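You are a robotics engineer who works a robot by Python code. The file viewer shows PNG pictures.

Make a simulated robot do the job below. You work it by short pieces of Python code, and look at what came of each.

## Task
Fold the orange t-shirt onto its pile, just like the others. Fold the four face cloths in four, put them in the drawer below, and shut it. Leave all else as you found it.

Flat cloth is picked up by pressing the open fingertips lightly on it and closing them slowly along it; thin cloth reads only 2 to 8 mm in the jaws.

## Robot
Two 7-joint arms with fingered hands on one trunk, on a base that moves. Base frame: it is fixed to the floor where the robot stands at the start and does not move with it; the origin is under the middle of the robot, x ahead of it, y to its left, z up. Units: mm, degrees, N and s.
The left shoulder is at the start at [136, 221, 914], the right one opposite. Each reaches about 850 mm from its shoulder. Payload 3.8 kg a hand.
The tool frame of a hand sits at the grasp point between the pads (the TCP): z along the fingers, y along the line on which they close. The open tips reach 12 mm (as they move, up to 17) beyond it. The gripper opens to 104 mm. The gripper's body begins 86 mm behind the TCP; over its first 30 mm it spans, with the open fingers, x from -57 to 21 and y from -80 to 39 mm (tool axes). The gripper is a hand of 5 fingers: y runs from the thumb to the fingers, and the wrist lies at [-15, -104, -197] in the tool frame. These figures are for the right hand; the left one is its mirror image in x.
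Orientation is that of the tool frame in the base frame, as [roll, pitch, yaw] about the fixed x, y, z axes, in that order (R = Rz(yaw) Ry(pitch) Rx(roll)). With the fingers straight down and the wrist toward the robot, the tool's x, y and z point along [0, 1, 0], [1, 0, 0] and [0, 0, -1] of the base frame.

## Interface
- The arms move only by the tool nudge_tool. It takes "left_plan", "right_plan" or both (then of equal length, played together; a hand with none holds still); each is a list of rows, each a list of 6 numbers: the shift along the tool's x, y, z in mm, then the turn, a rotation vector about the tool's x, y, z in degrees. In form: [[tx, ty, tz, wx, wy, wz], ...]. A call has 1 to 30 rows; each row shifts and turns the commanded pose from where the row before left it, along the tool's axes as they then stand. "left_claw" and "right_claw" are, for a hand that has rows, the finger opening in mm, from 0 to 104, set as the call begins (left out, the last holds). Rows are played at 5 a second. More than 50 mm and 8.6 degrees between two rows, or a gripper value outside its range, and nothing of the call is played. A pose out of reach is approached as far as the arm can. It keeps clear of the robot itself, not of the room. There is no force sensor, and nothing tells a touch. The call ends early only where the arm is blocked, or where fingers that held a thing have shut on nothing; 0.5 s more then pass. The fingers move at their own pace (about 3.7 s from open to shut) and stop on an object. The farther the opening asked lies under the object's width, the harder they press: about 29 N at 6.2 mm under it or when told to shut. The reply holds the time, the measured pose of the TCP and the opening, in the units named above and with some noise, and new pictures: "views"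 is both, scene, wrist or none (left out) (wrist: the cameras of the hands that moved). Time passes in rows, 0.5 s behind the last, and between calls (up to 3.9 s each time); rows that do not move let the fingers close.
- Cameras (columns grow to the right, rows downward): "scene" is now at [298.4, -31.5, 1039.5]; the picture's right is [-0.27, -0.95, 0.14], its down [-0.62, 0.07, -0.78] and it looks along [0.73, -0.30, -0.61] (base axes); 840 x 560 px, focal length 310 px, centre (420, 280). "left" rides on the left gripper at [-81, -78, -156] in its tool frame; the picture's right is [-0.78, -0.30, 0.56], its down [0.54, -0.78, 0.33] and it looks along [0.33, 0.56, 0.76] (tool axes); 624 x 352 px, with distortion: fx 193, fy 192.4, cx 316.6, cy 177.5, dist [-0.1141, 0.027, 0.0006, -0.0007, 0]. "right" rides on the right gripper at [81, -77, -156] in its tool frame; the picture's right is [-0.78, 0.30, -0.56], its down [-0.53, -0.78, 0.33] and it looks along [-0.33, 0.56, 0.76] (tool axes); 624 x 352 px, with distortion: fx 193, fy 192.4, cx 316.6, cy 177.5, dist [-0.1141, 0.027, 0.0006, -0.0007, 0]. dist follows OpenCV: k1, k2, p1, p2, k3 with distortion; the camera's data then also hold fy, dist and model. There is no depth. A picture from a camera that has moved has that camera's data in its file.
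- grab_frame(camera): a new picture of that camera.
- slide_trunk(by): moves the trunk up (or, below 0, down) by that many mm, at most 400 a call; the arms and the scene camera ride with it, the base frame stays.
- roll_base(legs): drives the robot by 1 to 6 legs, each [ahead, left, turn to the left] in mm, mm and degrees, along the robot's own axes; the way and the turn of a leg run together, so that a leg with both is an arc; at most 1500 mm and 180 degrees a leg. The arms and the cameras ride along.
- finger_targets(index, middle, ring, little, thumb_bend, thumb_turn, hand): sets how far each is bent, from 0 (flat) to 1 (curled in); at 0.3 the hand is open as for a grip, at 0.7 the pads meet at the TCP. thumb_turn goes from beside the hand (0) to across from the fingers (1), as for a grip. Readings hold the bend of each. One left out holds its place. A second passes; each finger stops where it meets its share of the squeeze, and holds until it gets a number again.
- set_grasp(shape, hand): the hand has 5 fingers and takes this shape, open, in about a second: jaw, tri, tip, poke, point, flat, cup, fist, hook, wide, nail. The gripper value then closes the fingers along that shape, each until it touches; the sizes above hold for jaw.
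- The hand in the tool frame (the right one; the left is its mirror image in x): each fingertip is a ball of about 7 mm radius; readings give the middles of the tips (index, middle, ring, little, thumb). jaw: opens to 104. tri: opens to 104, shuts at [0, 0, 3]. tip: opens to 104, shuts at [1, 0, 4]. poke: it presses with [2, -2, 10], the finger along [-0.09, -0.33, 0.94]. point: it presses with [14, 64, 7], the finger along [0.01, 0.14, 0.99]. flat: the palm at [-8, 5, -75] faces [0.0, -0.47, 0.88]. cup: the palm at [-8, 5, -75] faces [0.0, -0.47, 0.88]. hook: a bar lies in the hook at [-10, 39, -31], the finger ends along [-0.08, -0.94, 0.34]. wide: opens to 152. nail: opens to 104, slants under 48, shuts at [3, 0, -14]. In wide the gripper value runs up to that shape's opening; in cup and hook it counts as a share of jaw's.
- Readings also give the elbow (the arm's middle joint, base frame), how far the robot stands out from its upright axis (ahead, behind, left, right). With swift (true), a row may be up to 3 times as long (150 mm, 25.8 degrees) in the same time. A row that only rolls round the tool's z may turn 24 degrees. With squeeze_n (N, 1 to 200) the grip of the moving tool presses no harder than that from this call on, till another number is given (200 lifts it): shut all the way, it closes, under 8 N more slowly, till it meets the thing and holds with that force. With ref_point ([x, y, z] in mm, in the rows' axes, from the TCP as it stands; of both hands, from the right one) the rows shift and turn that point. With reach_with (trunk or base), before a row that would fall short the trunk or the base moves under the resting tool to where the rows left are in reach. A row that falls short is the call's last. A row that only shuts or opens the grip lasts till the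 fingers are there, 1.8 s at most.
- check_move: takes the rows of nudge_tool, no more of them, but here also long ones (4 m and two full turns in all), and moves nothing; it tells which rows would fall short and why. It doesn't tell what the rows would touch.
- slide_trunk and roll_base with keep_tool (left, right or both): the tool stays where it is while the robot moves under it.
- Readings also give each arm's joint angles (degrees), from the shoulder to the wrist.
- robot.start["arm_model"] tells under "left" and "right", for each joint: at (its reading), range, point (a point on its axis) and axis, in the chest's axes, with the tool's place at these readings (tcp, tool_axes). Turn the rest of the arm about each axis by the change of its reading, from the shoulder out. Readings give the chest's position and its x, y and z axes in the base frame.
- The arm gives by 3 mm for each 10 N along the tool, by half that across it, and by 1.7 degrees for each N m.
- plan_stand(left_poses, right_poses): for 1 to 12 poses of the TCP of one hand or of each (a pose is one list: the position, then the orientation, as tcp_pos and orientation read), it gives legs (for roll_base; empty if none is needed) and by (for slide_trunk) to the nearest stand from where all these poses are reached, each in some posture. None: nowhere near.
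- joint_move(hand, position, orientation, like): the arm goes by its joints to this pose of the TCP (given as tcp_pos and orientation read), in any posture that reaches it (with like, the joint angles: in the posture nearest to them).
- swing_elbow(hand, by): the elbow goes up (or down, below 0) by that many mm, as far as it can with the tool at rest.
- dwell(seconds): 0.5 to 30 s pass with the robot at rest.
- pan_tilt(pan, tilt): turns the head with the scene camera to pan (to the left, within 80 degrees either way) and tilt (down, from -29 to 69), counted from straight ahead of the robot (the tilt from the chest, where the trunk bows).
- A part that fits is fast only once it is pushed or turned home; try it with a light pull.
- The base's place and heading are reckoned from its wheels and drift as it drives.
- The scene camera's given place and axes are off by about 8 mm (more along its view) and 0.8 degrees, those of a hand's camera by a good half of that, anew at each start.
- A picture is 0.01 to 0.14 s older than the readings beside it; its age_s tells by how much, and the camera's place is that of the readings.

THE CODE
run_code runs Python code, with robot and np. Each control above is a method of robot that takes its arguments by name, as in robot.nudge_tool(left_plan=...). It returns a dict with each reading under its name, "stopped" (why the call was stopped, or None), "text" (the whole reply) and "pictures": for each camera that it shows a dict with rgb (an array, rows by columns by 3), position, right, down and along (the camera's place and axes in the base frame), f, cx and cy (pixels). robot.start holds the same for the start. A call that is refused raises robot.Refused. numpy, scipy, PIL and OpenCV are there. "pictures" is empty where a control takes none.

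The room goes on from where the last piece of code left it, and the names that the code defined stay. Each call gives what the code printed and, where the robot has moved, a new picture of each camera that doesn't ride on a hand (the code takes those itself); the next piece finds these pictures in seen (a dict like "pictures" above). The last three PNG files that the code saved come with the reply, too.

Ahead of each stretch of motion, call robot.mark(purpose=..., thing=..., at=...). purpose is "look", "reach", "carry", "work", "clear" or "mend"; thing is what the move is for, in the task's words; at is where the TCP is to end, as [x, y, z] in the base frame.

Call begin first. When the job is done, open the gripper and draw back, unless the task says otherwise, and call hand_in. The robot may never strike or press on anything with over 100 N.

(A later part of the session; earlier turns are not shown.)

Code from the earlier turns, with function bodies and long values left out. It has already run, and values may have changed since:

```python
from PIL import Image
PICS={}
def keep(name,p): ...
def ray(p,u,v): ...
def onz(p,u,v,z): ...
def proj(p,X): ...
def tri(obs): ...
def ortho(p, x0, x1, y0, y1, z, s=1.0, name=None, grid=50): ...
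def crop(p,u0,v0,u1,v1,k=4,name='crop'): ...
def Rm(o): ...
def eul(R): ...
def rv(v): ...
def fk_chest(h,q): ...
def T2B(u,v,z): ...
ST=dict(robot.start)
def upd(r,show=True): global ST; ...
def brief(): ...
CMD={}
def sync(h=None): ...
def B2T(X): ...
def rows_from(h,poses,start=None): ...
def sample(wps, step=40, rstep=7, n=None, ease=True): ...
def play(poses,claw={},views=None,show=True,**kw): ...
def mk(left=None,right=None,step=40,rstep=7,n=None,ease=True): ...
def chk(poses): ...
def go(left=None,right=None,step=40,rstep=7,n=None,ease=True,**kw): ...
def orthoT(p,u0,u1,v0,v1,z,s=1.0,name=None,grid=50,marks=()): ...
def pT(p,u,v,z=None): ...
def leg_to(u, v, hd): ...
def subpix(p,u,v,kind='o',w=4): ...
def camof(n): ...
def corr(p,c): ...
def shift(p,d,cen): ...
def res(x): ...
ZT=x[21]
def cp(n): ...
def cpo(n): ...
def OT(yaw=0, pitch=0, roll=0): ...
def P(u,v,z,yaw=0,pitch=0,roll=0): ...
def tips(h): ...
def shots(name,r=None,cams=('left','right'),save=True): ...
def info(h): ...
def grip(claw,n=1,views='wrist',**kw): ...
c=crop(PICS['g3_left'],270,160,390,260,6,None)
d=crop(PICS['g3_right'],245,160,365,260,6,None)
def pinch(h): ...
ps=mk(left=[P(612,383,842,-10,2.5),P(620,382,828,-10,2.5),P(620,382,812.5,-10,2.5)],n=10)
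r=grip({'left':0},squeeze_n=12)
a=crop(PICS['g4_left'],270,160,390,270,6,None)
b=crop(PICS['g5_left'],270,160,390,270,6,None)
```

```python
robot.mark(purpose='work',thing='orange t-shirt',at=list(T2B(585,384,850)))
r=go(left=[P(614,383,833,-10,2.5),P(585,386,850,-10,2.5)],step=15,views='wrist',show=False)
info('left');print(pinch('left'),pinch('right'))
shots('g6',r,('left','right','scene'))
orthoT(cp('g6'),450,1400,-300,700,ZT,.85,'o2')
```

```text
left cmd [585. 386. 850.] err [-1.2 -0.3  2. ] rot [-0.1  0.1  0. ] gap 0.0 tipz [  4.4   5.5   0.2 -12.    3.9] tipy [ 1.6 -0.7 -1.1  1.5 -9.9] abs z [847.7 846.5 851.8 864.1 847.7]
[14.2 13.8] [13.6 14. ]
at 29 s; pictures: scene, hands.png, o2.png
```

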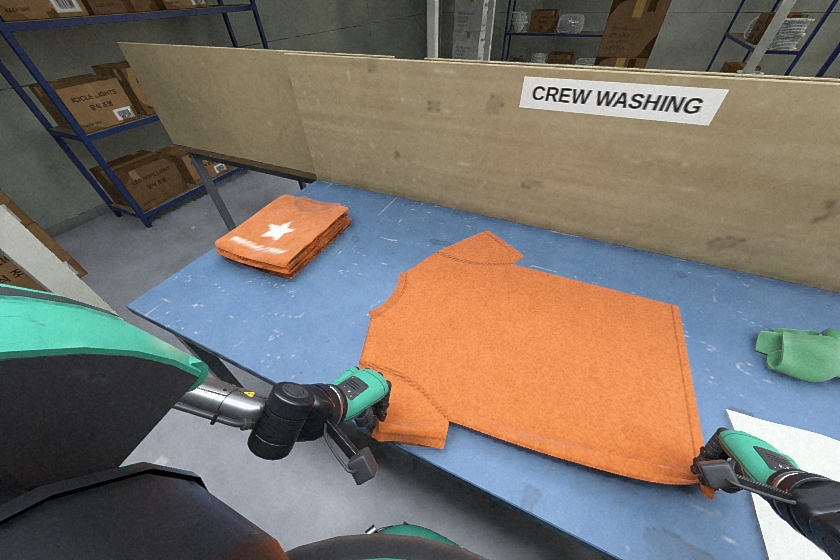

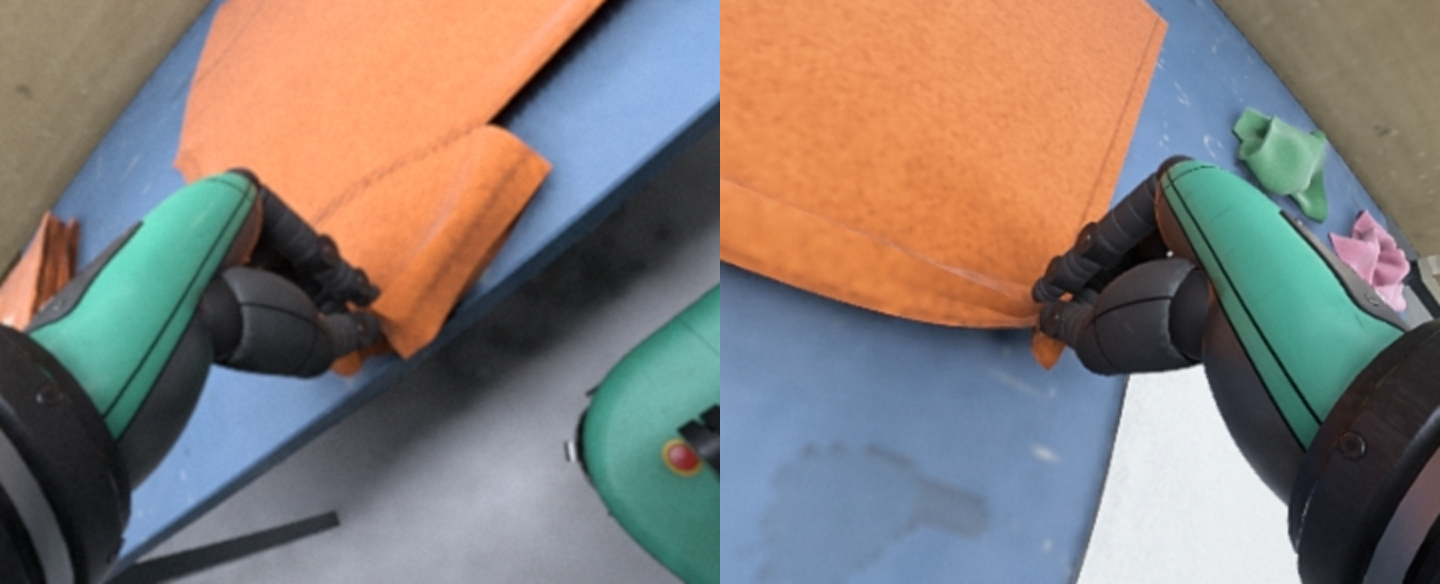

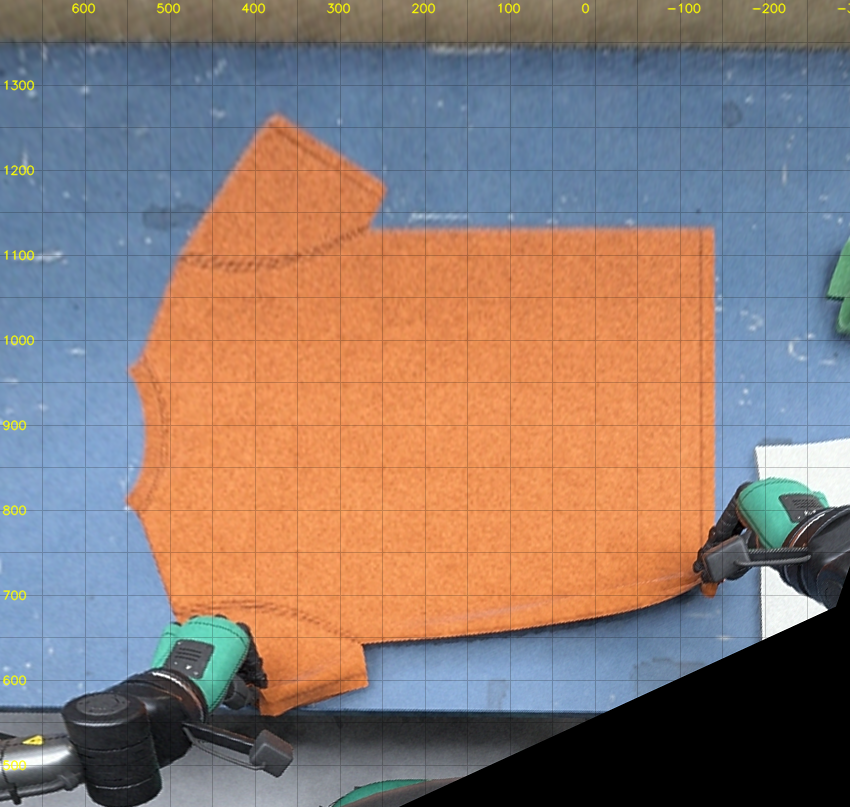

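```python
def roll(leg,name=None,**kw):
    r=upd(robot.roll_base(legs=[leg] if np.ndim(leg)==1 else leg,**kw),False);sync()
    print('base T',B2T(list(ST['robot x, y, heading'][:2])+[0])[:2].round(1),'hd',ST['robot x, y, heading'][2],'t',ST['clock'],'L',B2T(ST['left_tcp_pos']).round(1),'R',B2T(ST['right_tcp_pos']).round(1))
    if name: PICS[name]=r['pictures']['scene']
    return r
robot.mark(purpose='work',thing='orange t-shirt',at=list(T2B(445,386,850)))
r=roll([-140,0,0],'g7')
print(pinch('left'),pinch('right'))
shots('g7',None,('left','right'))
orthoT(cp('g7'),400,1400,-300,700,ZT,.85,'o2')
```

```text
base T [177.6 168.5] hd 6.3 t 30.7 L [444.8 385.5 851.5] R [ 569.2 -109.1  845.2]
[14.2 13.8] [13.6 14. ]
at 31 s; pictures: scene, hands.png, o2.png
```

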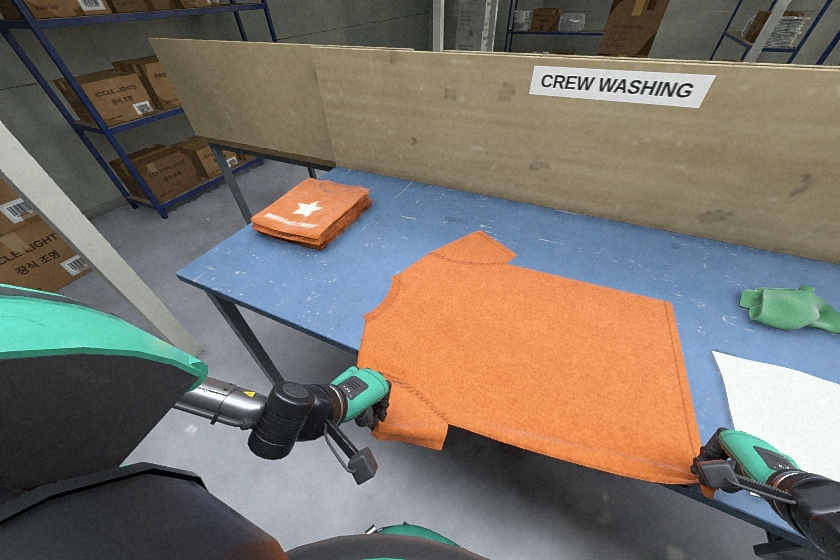

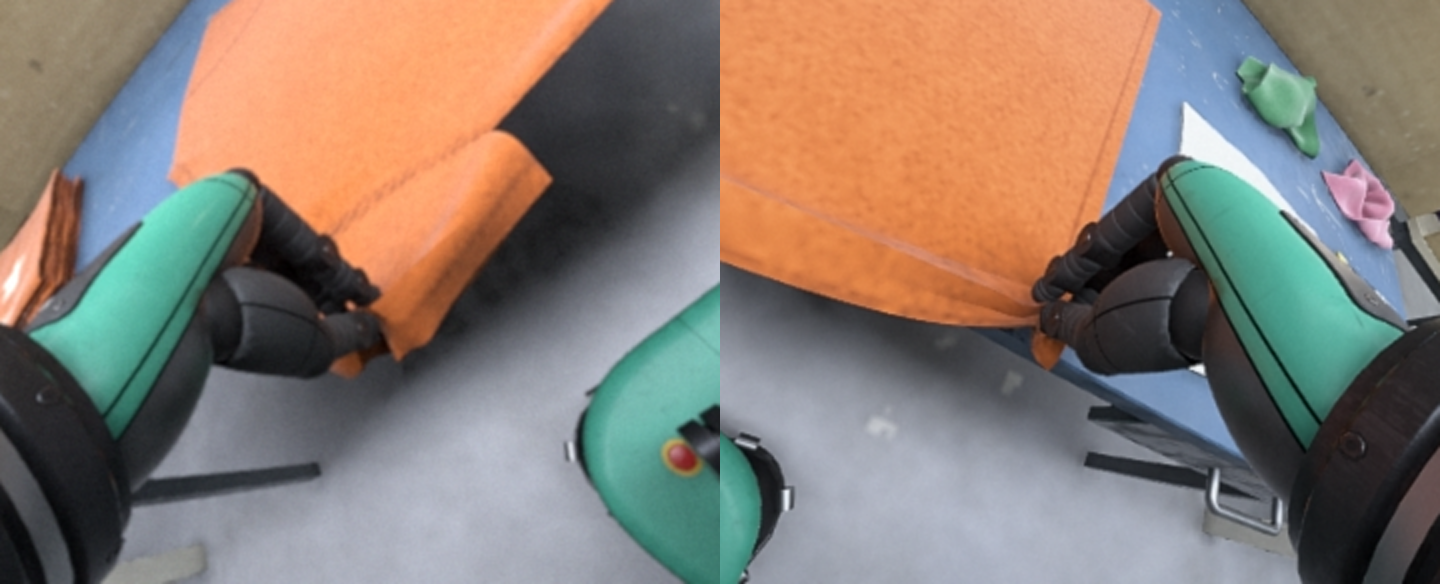

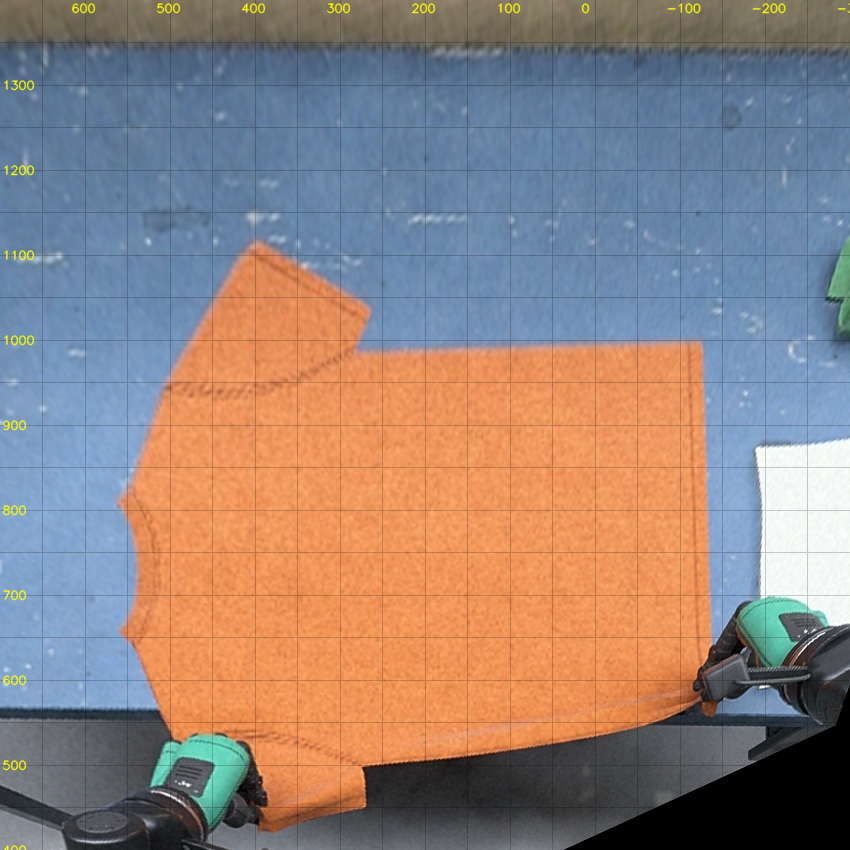

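```python
robot.mark(purpose='work',thing='orange t-shirt',at=list(T2B(650,388,935)))
ps=mk(left=[P(465,387,895,-10,-5),P(500,388,928,-10,-15)],right=[P(582,-109,853,0,-5),P(603,-109,860,0,-15)],step=28,rstep=5)
r=play(ps)
r=roll([150,0,0],'g8',keep_tool='right')
print(pinch('left'),pinch('right'))
shots('g8',None,('left','right'))
```

```text
left T [448.7 386.  859.6] err [-50.8  -7.5 -68.4] rot 16.0 gap 0.0 q [  66.   86. -119.  144.   -4.  -51.   86.] elb [ 237.  679. 1227.] t 32.1
right T [ 576.4 -109.1  850.6] err [-26.4  -3.   -9.4] rot 12.1 gap 0.0 q [-11.  50. -11. 122.  25. -62.  35.] elb [ 188. -273. 1065.] t 32.1
base T [330.1 166.2] hd 6.0 t 36.1 L [600.5 385.9 859.5] R [ 577.7 -109.4  850.2]
[14.2 13.8] [13.6 14. ]
at 36 s; pictures: scene, hands.png
```

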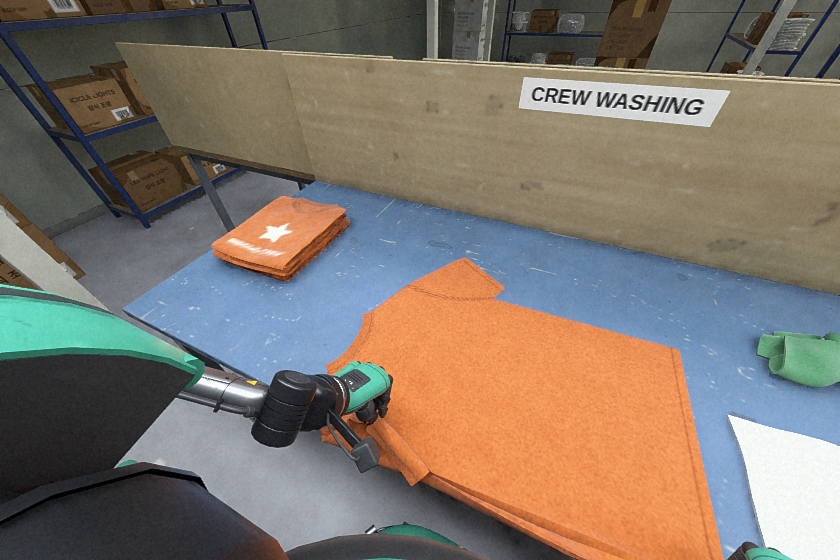

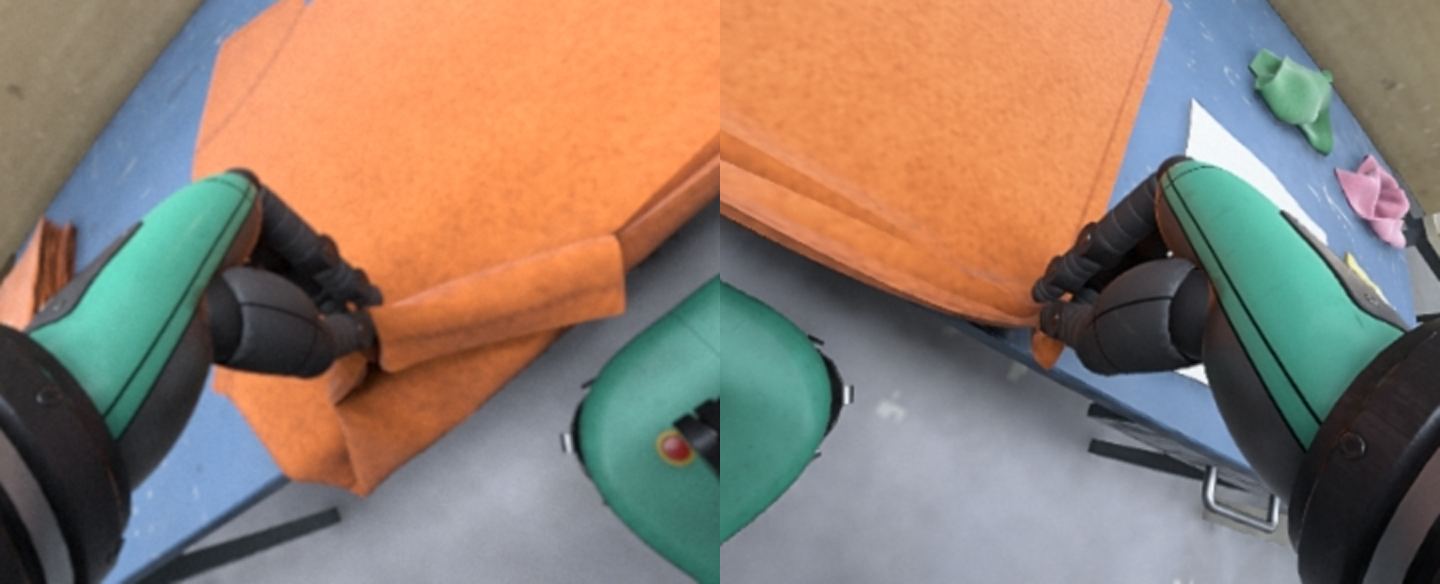

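```python
_play=play
def play(poses,claw={},views=None,show=True,check=True,tol=14,**kw):
    if check:
        a={h+'_plan':rows_from(h,poses[h][:30]) for h in poses}
        t=robot.check_move(**a)['text']
        if not t.startswith('every row is in reach'): raise RuntimeError(t[:700])
    r=_play(poses,claw,views,show,**kw)
    for h in poses:
        e=np.linalg.norm(np.array(ST[h+'_tcp_pos'])-poses[h][-1][0])
        if e>tol or r.get('stopped'):
            sync();raise RuntimeError(f'{h} fell short {e:.0f}: '+r['text'][:400])
    return r
ps=mk(left=[P(640,388,895,-10,-10),P(680,389,915,-10,-22)],right=[P(598,-109,856,0,-10),P(622,-109,860,0,-22)],step=28,rstep=6)
r=play(ps,views='wrist')
print(pinch('left'),pinch('right'))
shots('g9',r,('left','right'))
```

```text
left T [679.7 389.3 915.3] err [-0.3  0.2  0.3] rot 0.3 gap 0.0 q [  83.   72. -103.  127.   62.  -65.   52.] elb [ 469.  658. 1233.] t 37.8
right T [ 621.7 -108.5  860.6] err [-0.3  0.5  0.6] rot 0.2 gap 0.0 q [-20.  60.  -5. 132.  41. -76.  39.] elb [ 325. -305. 1111.] t 37.8
[14.2 13.8] [13.3 12.7]
at 38 s; pictures: scene, hands.png
```

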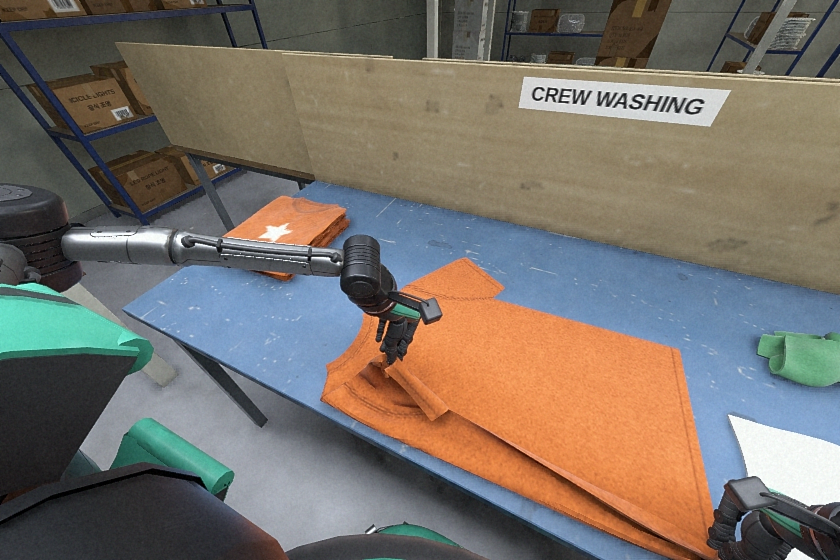

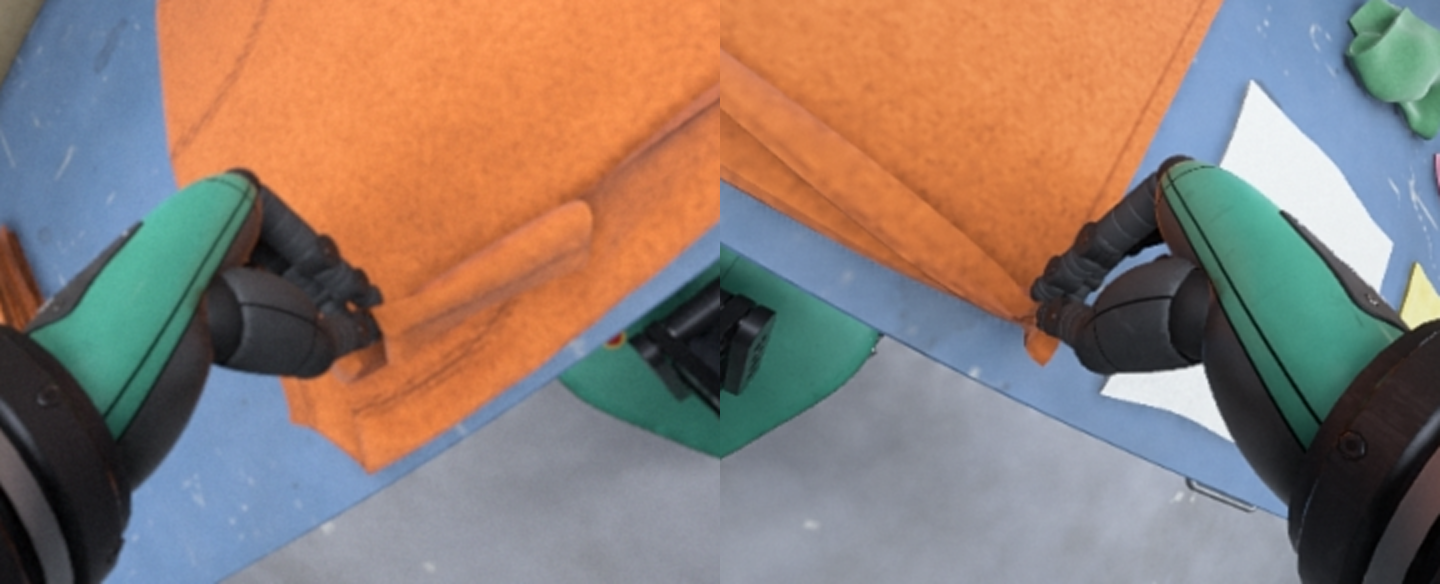

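```python
shots('g9',None,('scene',))
orthoT(cp('g9'),500,1200,-250,650,ZT,1.3,'o2')
a=orthoT(cp('g9_left'),520,860,100,600,ZT,1.5,marks=tips('left'));b=orthoT(cp('g9_right'),520,860,-200,250,ZT,1.5,marks=tips('right'))
Image.fromarray(np.hstack([a,b])).save('o1.png')
```

```text
at 38 s; pictures: o2.png, o1.png
```

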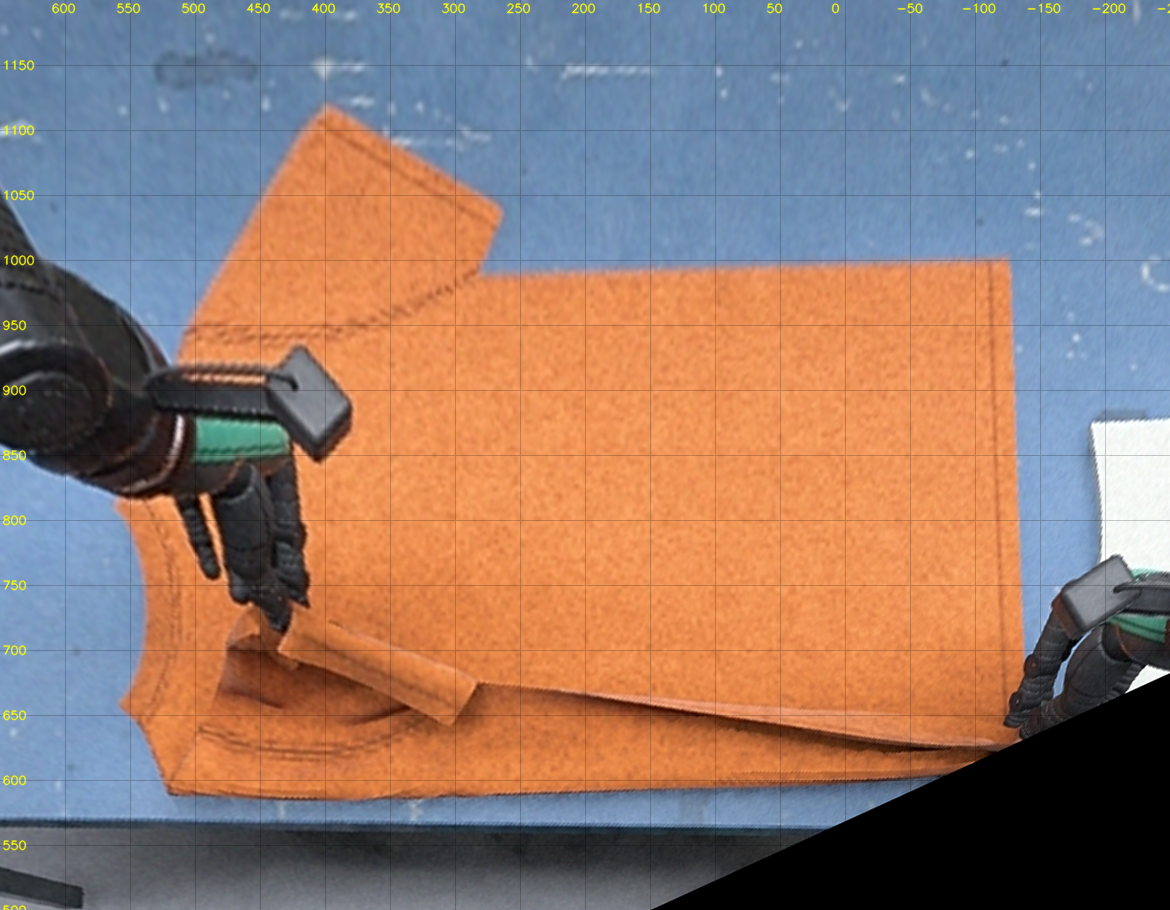

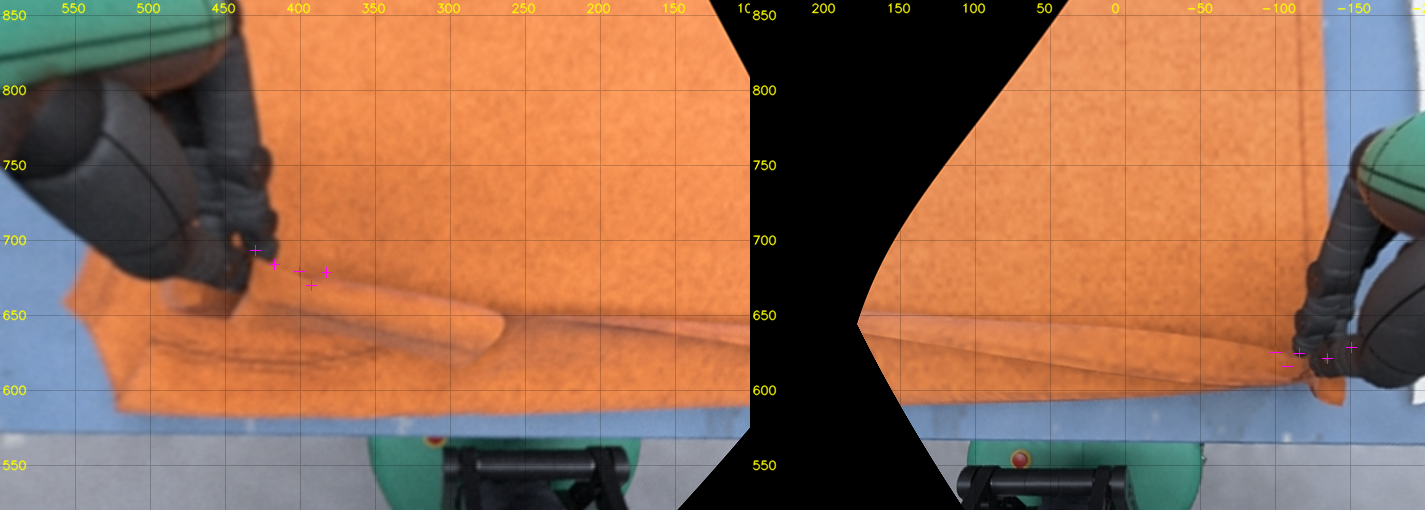

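```python
robot.mark(purpose='work',thing='orange t-shirt',at=list(T2B(762,392,856)))
ps=mk(left=[P(730,391,888,-8,-42),P(764,392,856,-6,-60)],right=[P(638,-110,858,0,-42),P(650,-110,854,0,-60)],step=28,rstep=7)
r=play(ps,views='wrist')
print(pinch('left'),pinch('right'))
shots('g10',r,('left','right','scene'))
orthoT(cp('g10'),500,1200,-250,650,ZT,1.3,'o2')
```

```text
left T [764.3 391.7 856.3] err [ 0.3 -0.2  0.3] rot 0.3 gap 0.0 q [  77.   31. -102.   58.   98.  -87.   21.] elb [ 608.  514. 1182.] t 39.9
right T [ 649.8 -109.7  854.4] err [-0.3  0.3  0.4] rot 0.2 gap 0.0 q [  26.   45.  -35.   92.   60. -110.   28.] elb [ 464. -248. 1069.] t 39.9
[14.2 13.8] [13.  12.8]
at 40 s; pictures: scene, hands.png, o2.png
```

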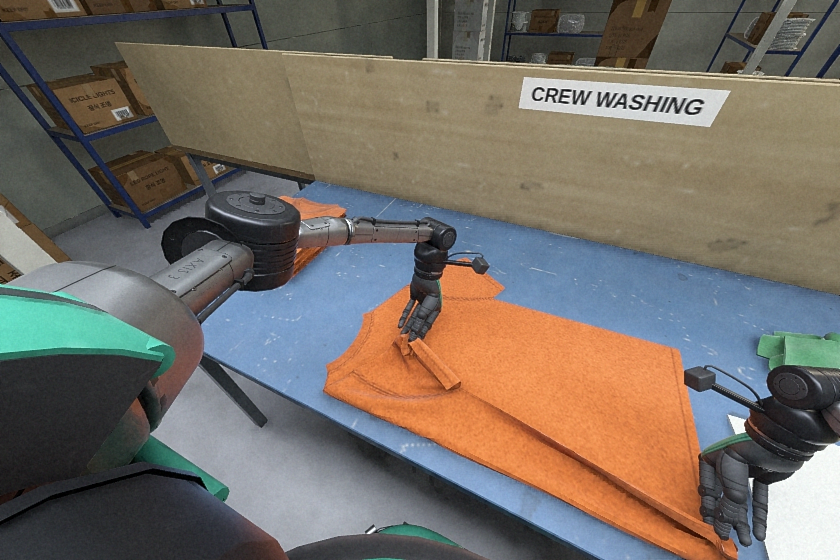

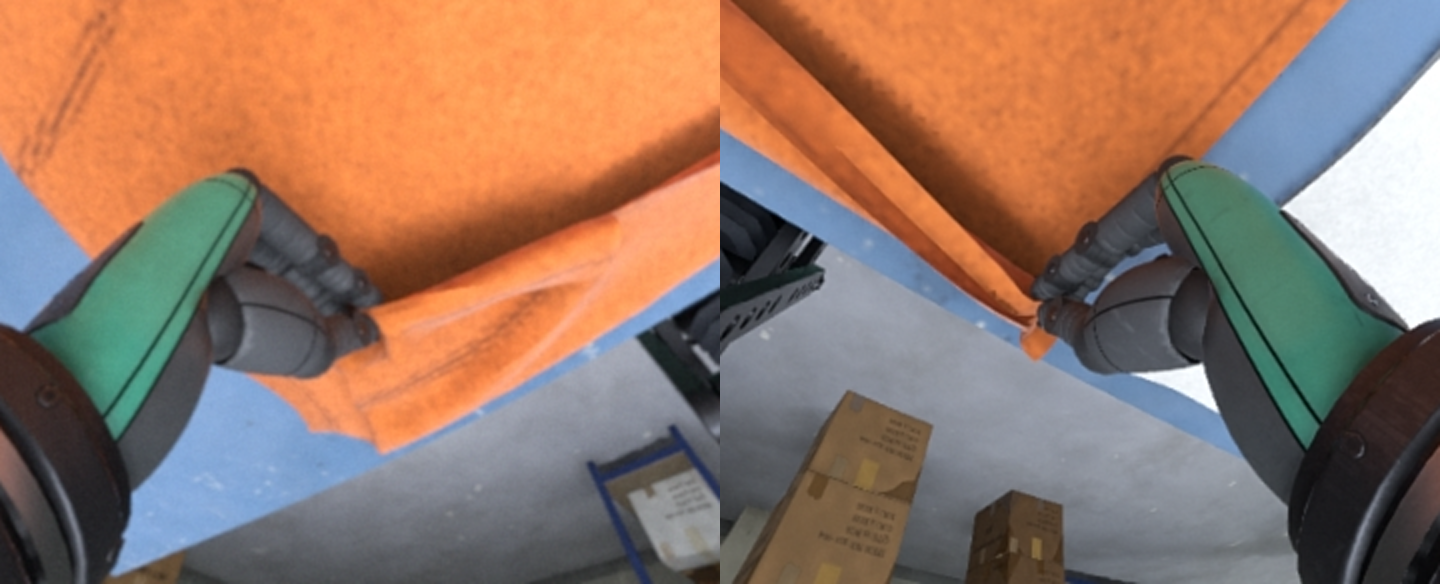

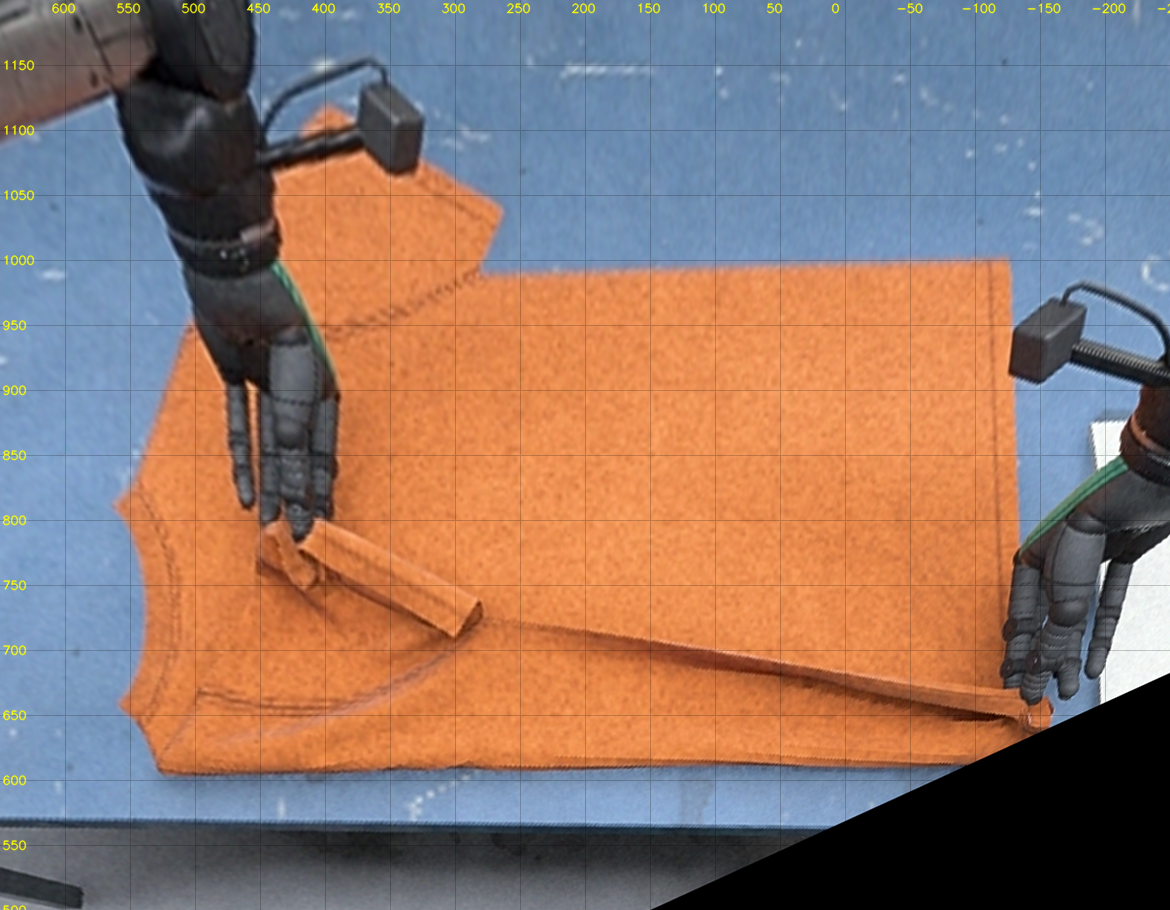

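```python
robot.mark(purpose='clear',thing='orange t-shirt',at=list(T2B(830,392,900)))
hold=lambda h,n:[CMD[h]]*n
ps=mk(left=[P(800,392,862,-6,-52),P(835,394,900,-6,-30)],right=[P(690,-110,860,0,-52),P(735,-110,900,0,-30)],step=20,rstep=6)
ps={h:hold(h,3)+ps[h] for h in ps}
r=play(ps,claw={'left':30,'right':30},views='wrist')
shots('g11',r,('left','right','scene'))
orthoT(cp('g11'),500,1200,-250,650,ZT,1.3,'o2')
```

```text
left T [835.2 394.5 900.9] err [0.1 0.5 0.9] rot 0.2 gap 30.2 q [  85.   45. -102.   81.   83.  -67.   33.] elb [ 580.  575. 1225.] t 43.5
right T [ 734.5 -109.6  900.2] err [-0.6  0.4  0.2] rot 0.3 gap 30.7 q [ 27.  54. -33. 107.  54. -90.  33.] elb [ 453. -282. 1104.] t 43.5
at 43 s; pictures: scene, hands.png, o2.png
```

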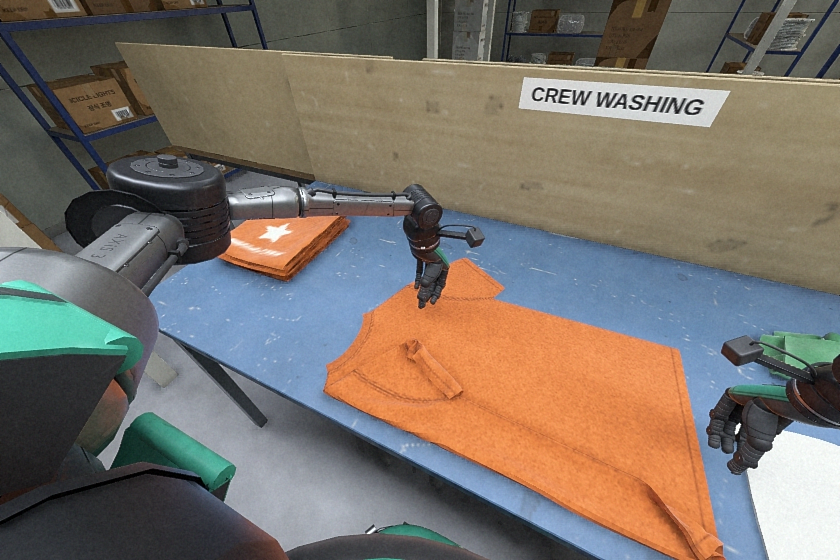

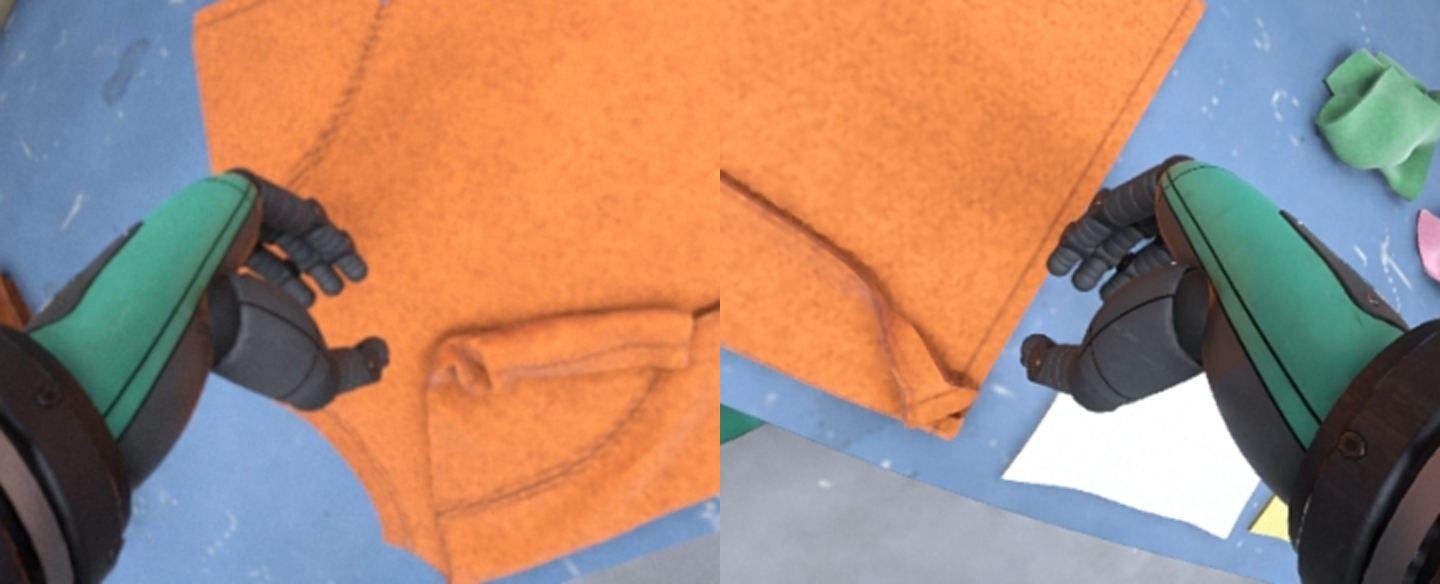

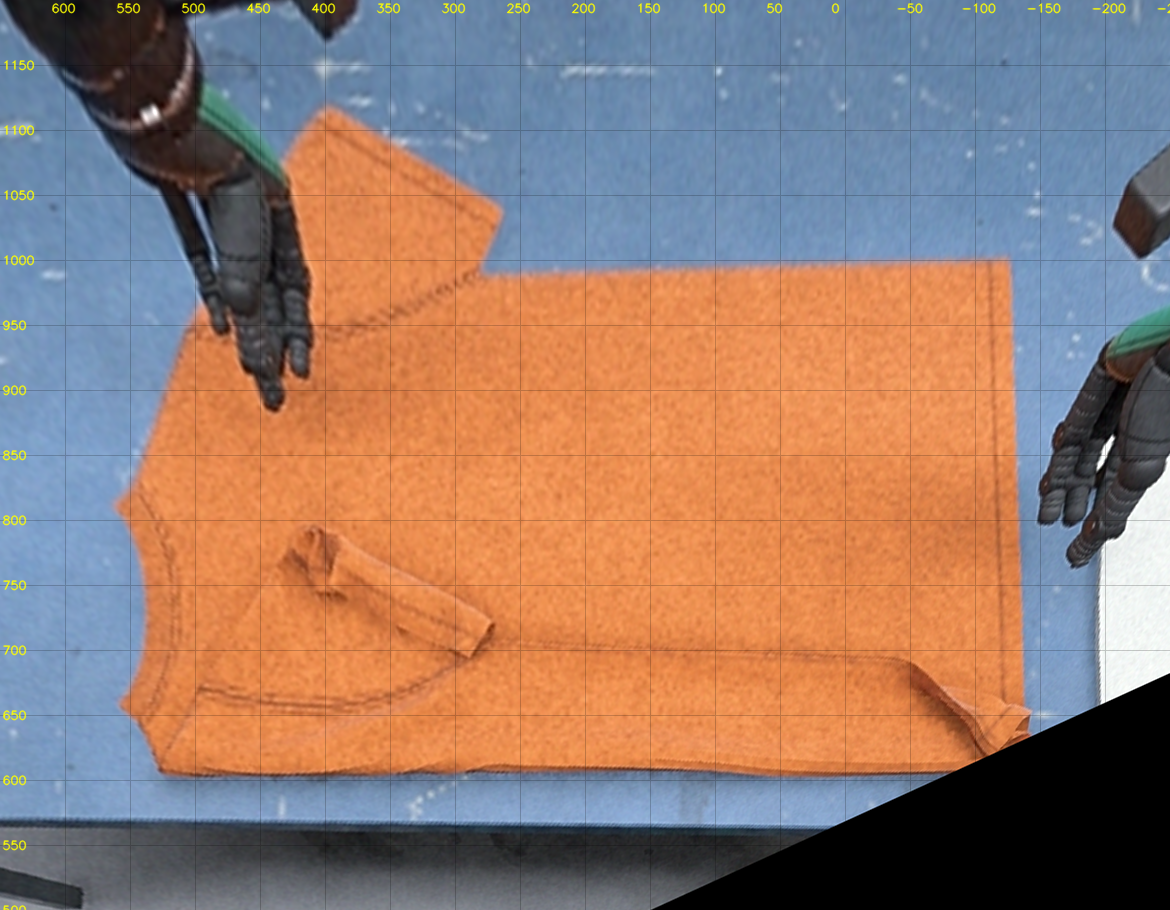

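```python
a=orthoT(cp('g11_left'),660,860,240,480,ZT+6,3,grid=20);b=orthoT(cp('g11_right'),570,770,-190,50,ZT+6,3,grid=20)
c=orthoT(cp('g11'),660,860,240,480,ZT+6,3,grid=20);d=orthoT(cp('g11'),570,770,-190,50,ZT+6,3,grid=20)
Image.fromarray(np.vstack([np.hstack([a,b]),np.hstack([c,d])])).save('o1.png')
```

```text
at 43 s; pictures: o1.png
```

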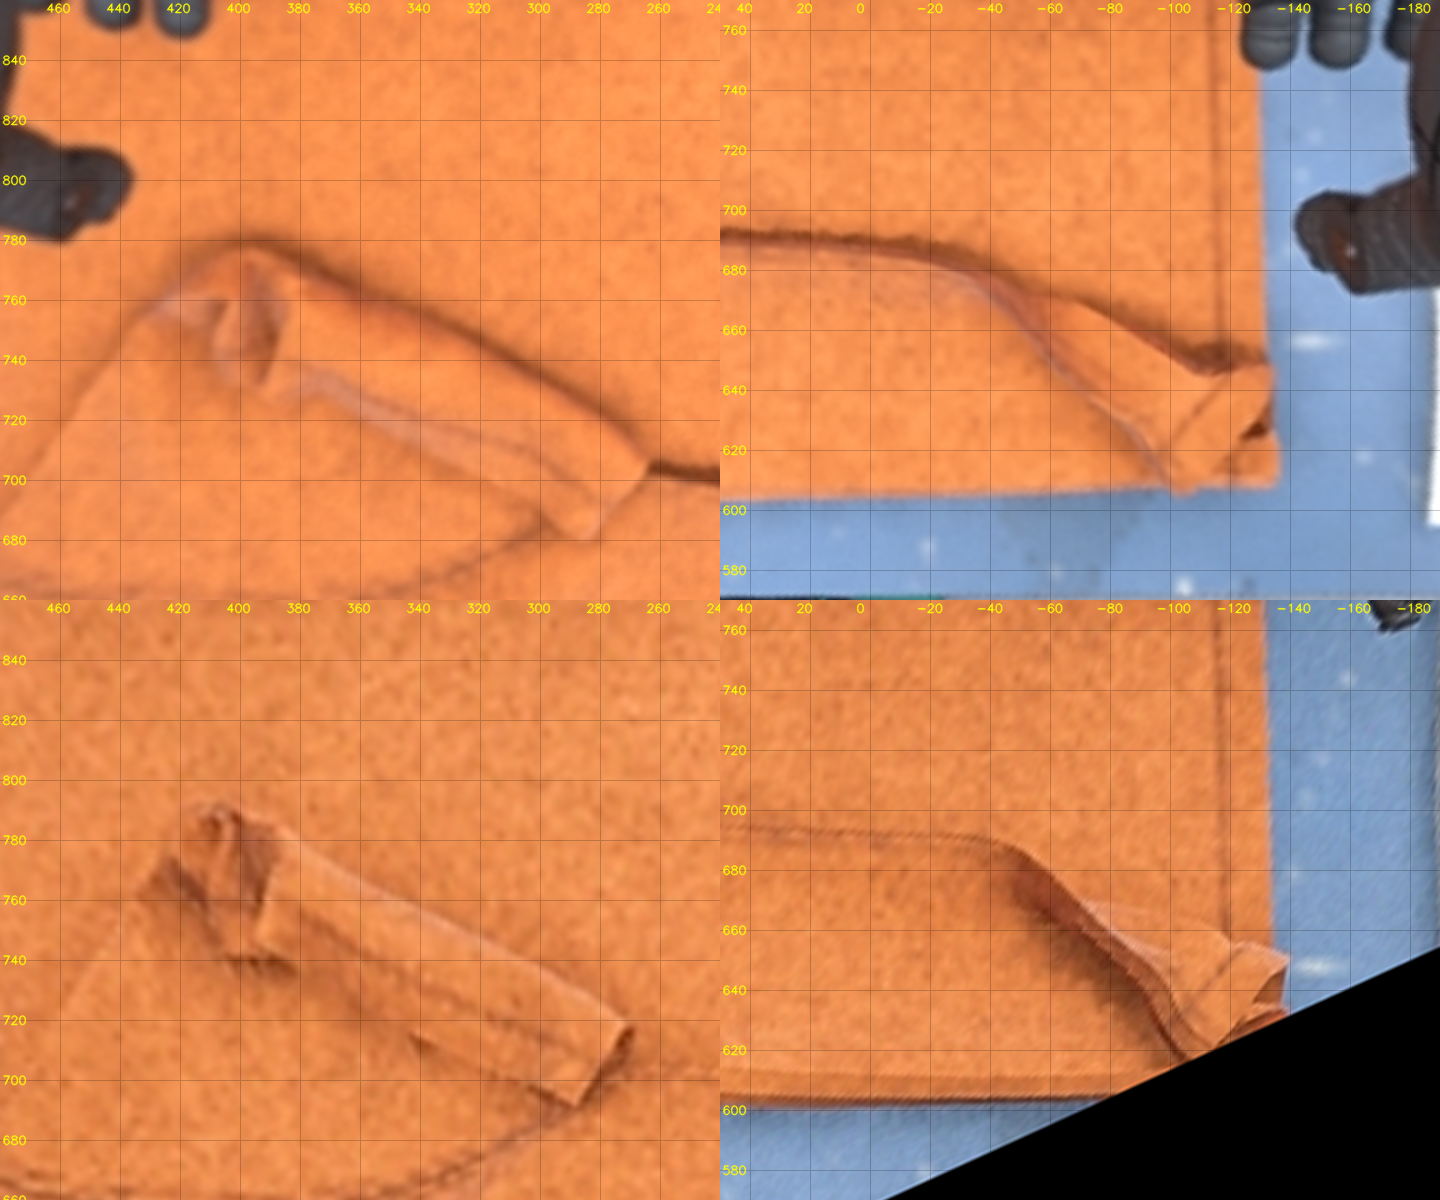

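```python
def PT(u,v,z,tip,yaw=0,pitch=0,roll=0):
    R_=OT(yaw,pitch,roll);return (T2B(u,v,z)-R_@np.array(tip,float),R_)
th=[0,-38,3]
robot.mark(purpose='mend',thing='orange t-shirt',at=list(T2B(870,372,840)))
Lw=[PT(720,372,868,th,-12,5),PT(690,368,840,th,-15,22),PT(703,366,819,th,-15,25)]
Rw=[PT(640,-70,868,th,-12,5),PT(612,-50,840,th,-20,22),PT(622,-55,818,th,-20,25)]
ps=mk(left=Lw,right=Rw,step=30,rstep=8)
r=play(ps,claw={'left':60,'right':60},views='wrist');print(tips('left')[4].round(1),tips('right')[4].round(1))
shots('g12',r)
ps=mk(left=[PT(760,366,818,th,-15,25),PT(840,372,817,th,-15,25),PT(860,374,850,th,-15,20)],right=[PT(660,-92,817,th,-20,25),PT(715,-128,816,th,-20,25),PT(740,-130,850,th,-20,20)],step=18)
r=play(ps,views='wrist')
shots('g13',r,('left','right','scene'))
orthoT(cp('g13'),500,1200,-250,650,ZT,1.3,'o2')
```

```text
left T [735.4 357.4 838.3] err [ 0.4 -0.   0.5] rot 0.1 gap 58.4 q [  54.   69. -106.  121.  -37.  -45.  111.] elb [ 450.  652. 1172.] t 46.0
right T [652.6 -66.  836.8] err [-0.6  0.3  0. ] rot 0.1 gap 59.1 q [-18.  54. -43. 130. -45. -74.  97.] elb [ 308. -279. 1077.] t 46.0
[703.8 365.6 818.9] [621.7 -54.8 817.4]
left T [893.2 364.8 866.8] err [-0.3 -0.3  1. ] rot 0.4 gap 59.8 q [  76.   55. -110.   97.   -3.  -28.   95.] elb [ 534.  612. 1194.] t 48.7
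right T [ 772.7 -140.8  866.3] err [0.  1.1 0.5] rot 0.3 gap 59.1 q [ -2.  61. -32. 121. -13. -61.  86.] elb [ 368. -302. 1104.] t 48.7
at 49 s; pictures: scene, hands.png, o2.png
```

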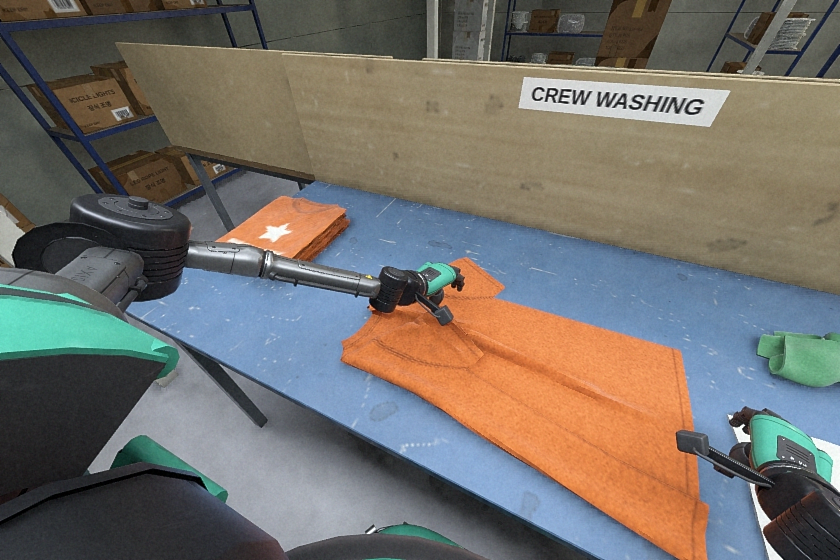

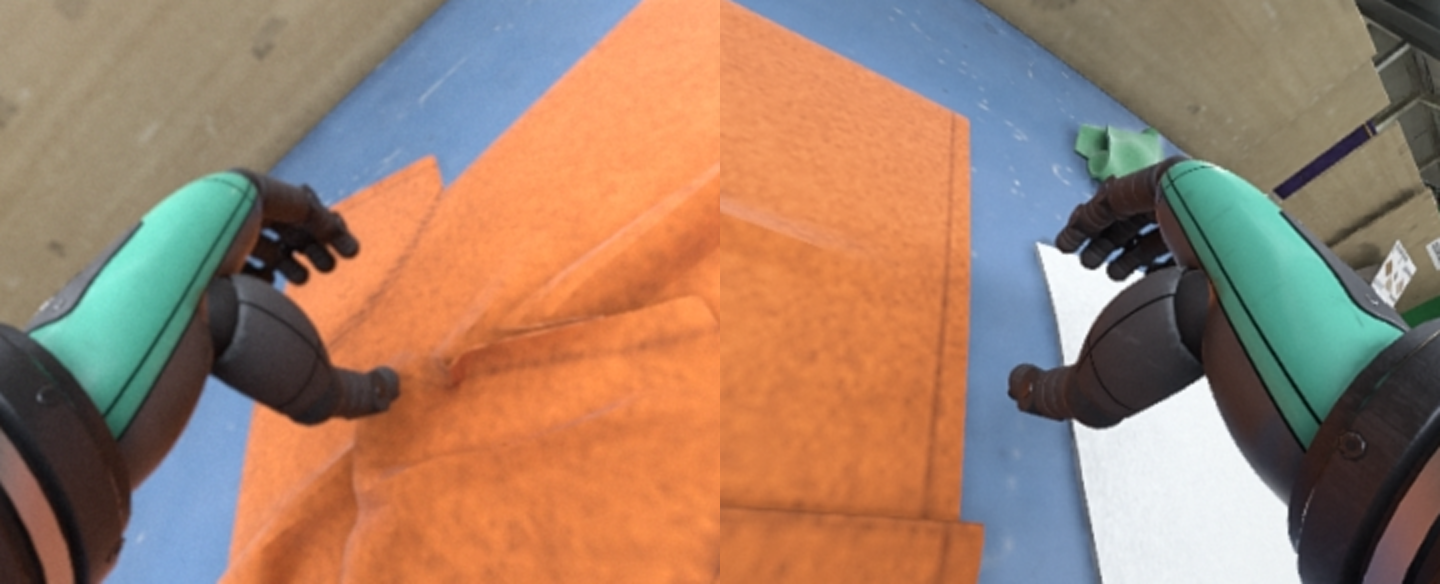

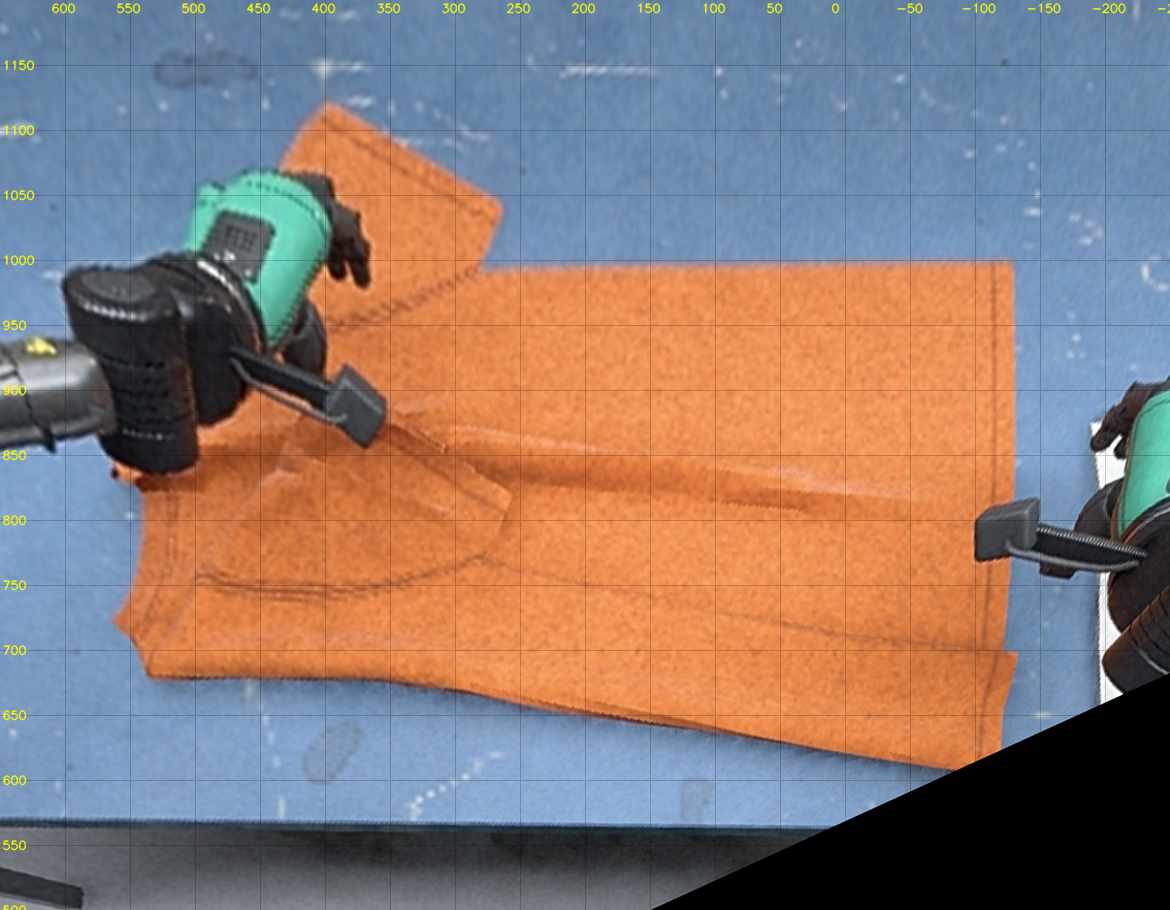

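```python
robot.mark(purpose='mend',thing='orange t-shirt',at=list(T2B(640,405,817)))
ps=mk(left=[P(760,400,860,-15,8),P(718,410,835,-15,1),P(716,410,815,-15,1)],step=32)
r=play(ps,claw={'left':30},views='wrist',show=False);info('left')
r=go(left=[P(640,405,815,-15,1)],step=16,views='wrist',show=False);info('left')
shots('g14',r,('left','right','scene'))
orthoT(cp('g14'),500,1200,-250,650,ZT,1.3,'o2')
```

```text
left cmd [716. 410. 815.] err [ 0.4 -0.2  3.3] rot [-0.3  0.1  0. ] gap 30.7 tipz [  3.7   4.   -0.4 -11.9   3.1] tipy [ 20.5  21.1  22.5  24.9 -22.9] abs z [815.1 814.8 819.3 830.8 814.7]
left cmd [640. 405. 815.] err [ 2.1 -0.9  3.6] rot [-0.6  0.2  0.1] gap 28.4 tipz [  3.7   4.4  -0.4 -11.9   3.1] tipy [ 21.9  21.8  22.5  24.9 -22.9] abs z [815.5 814.8 819.7 831.3 814.9]
at 53 s; pictures: scene, hands.png, o2.png
```

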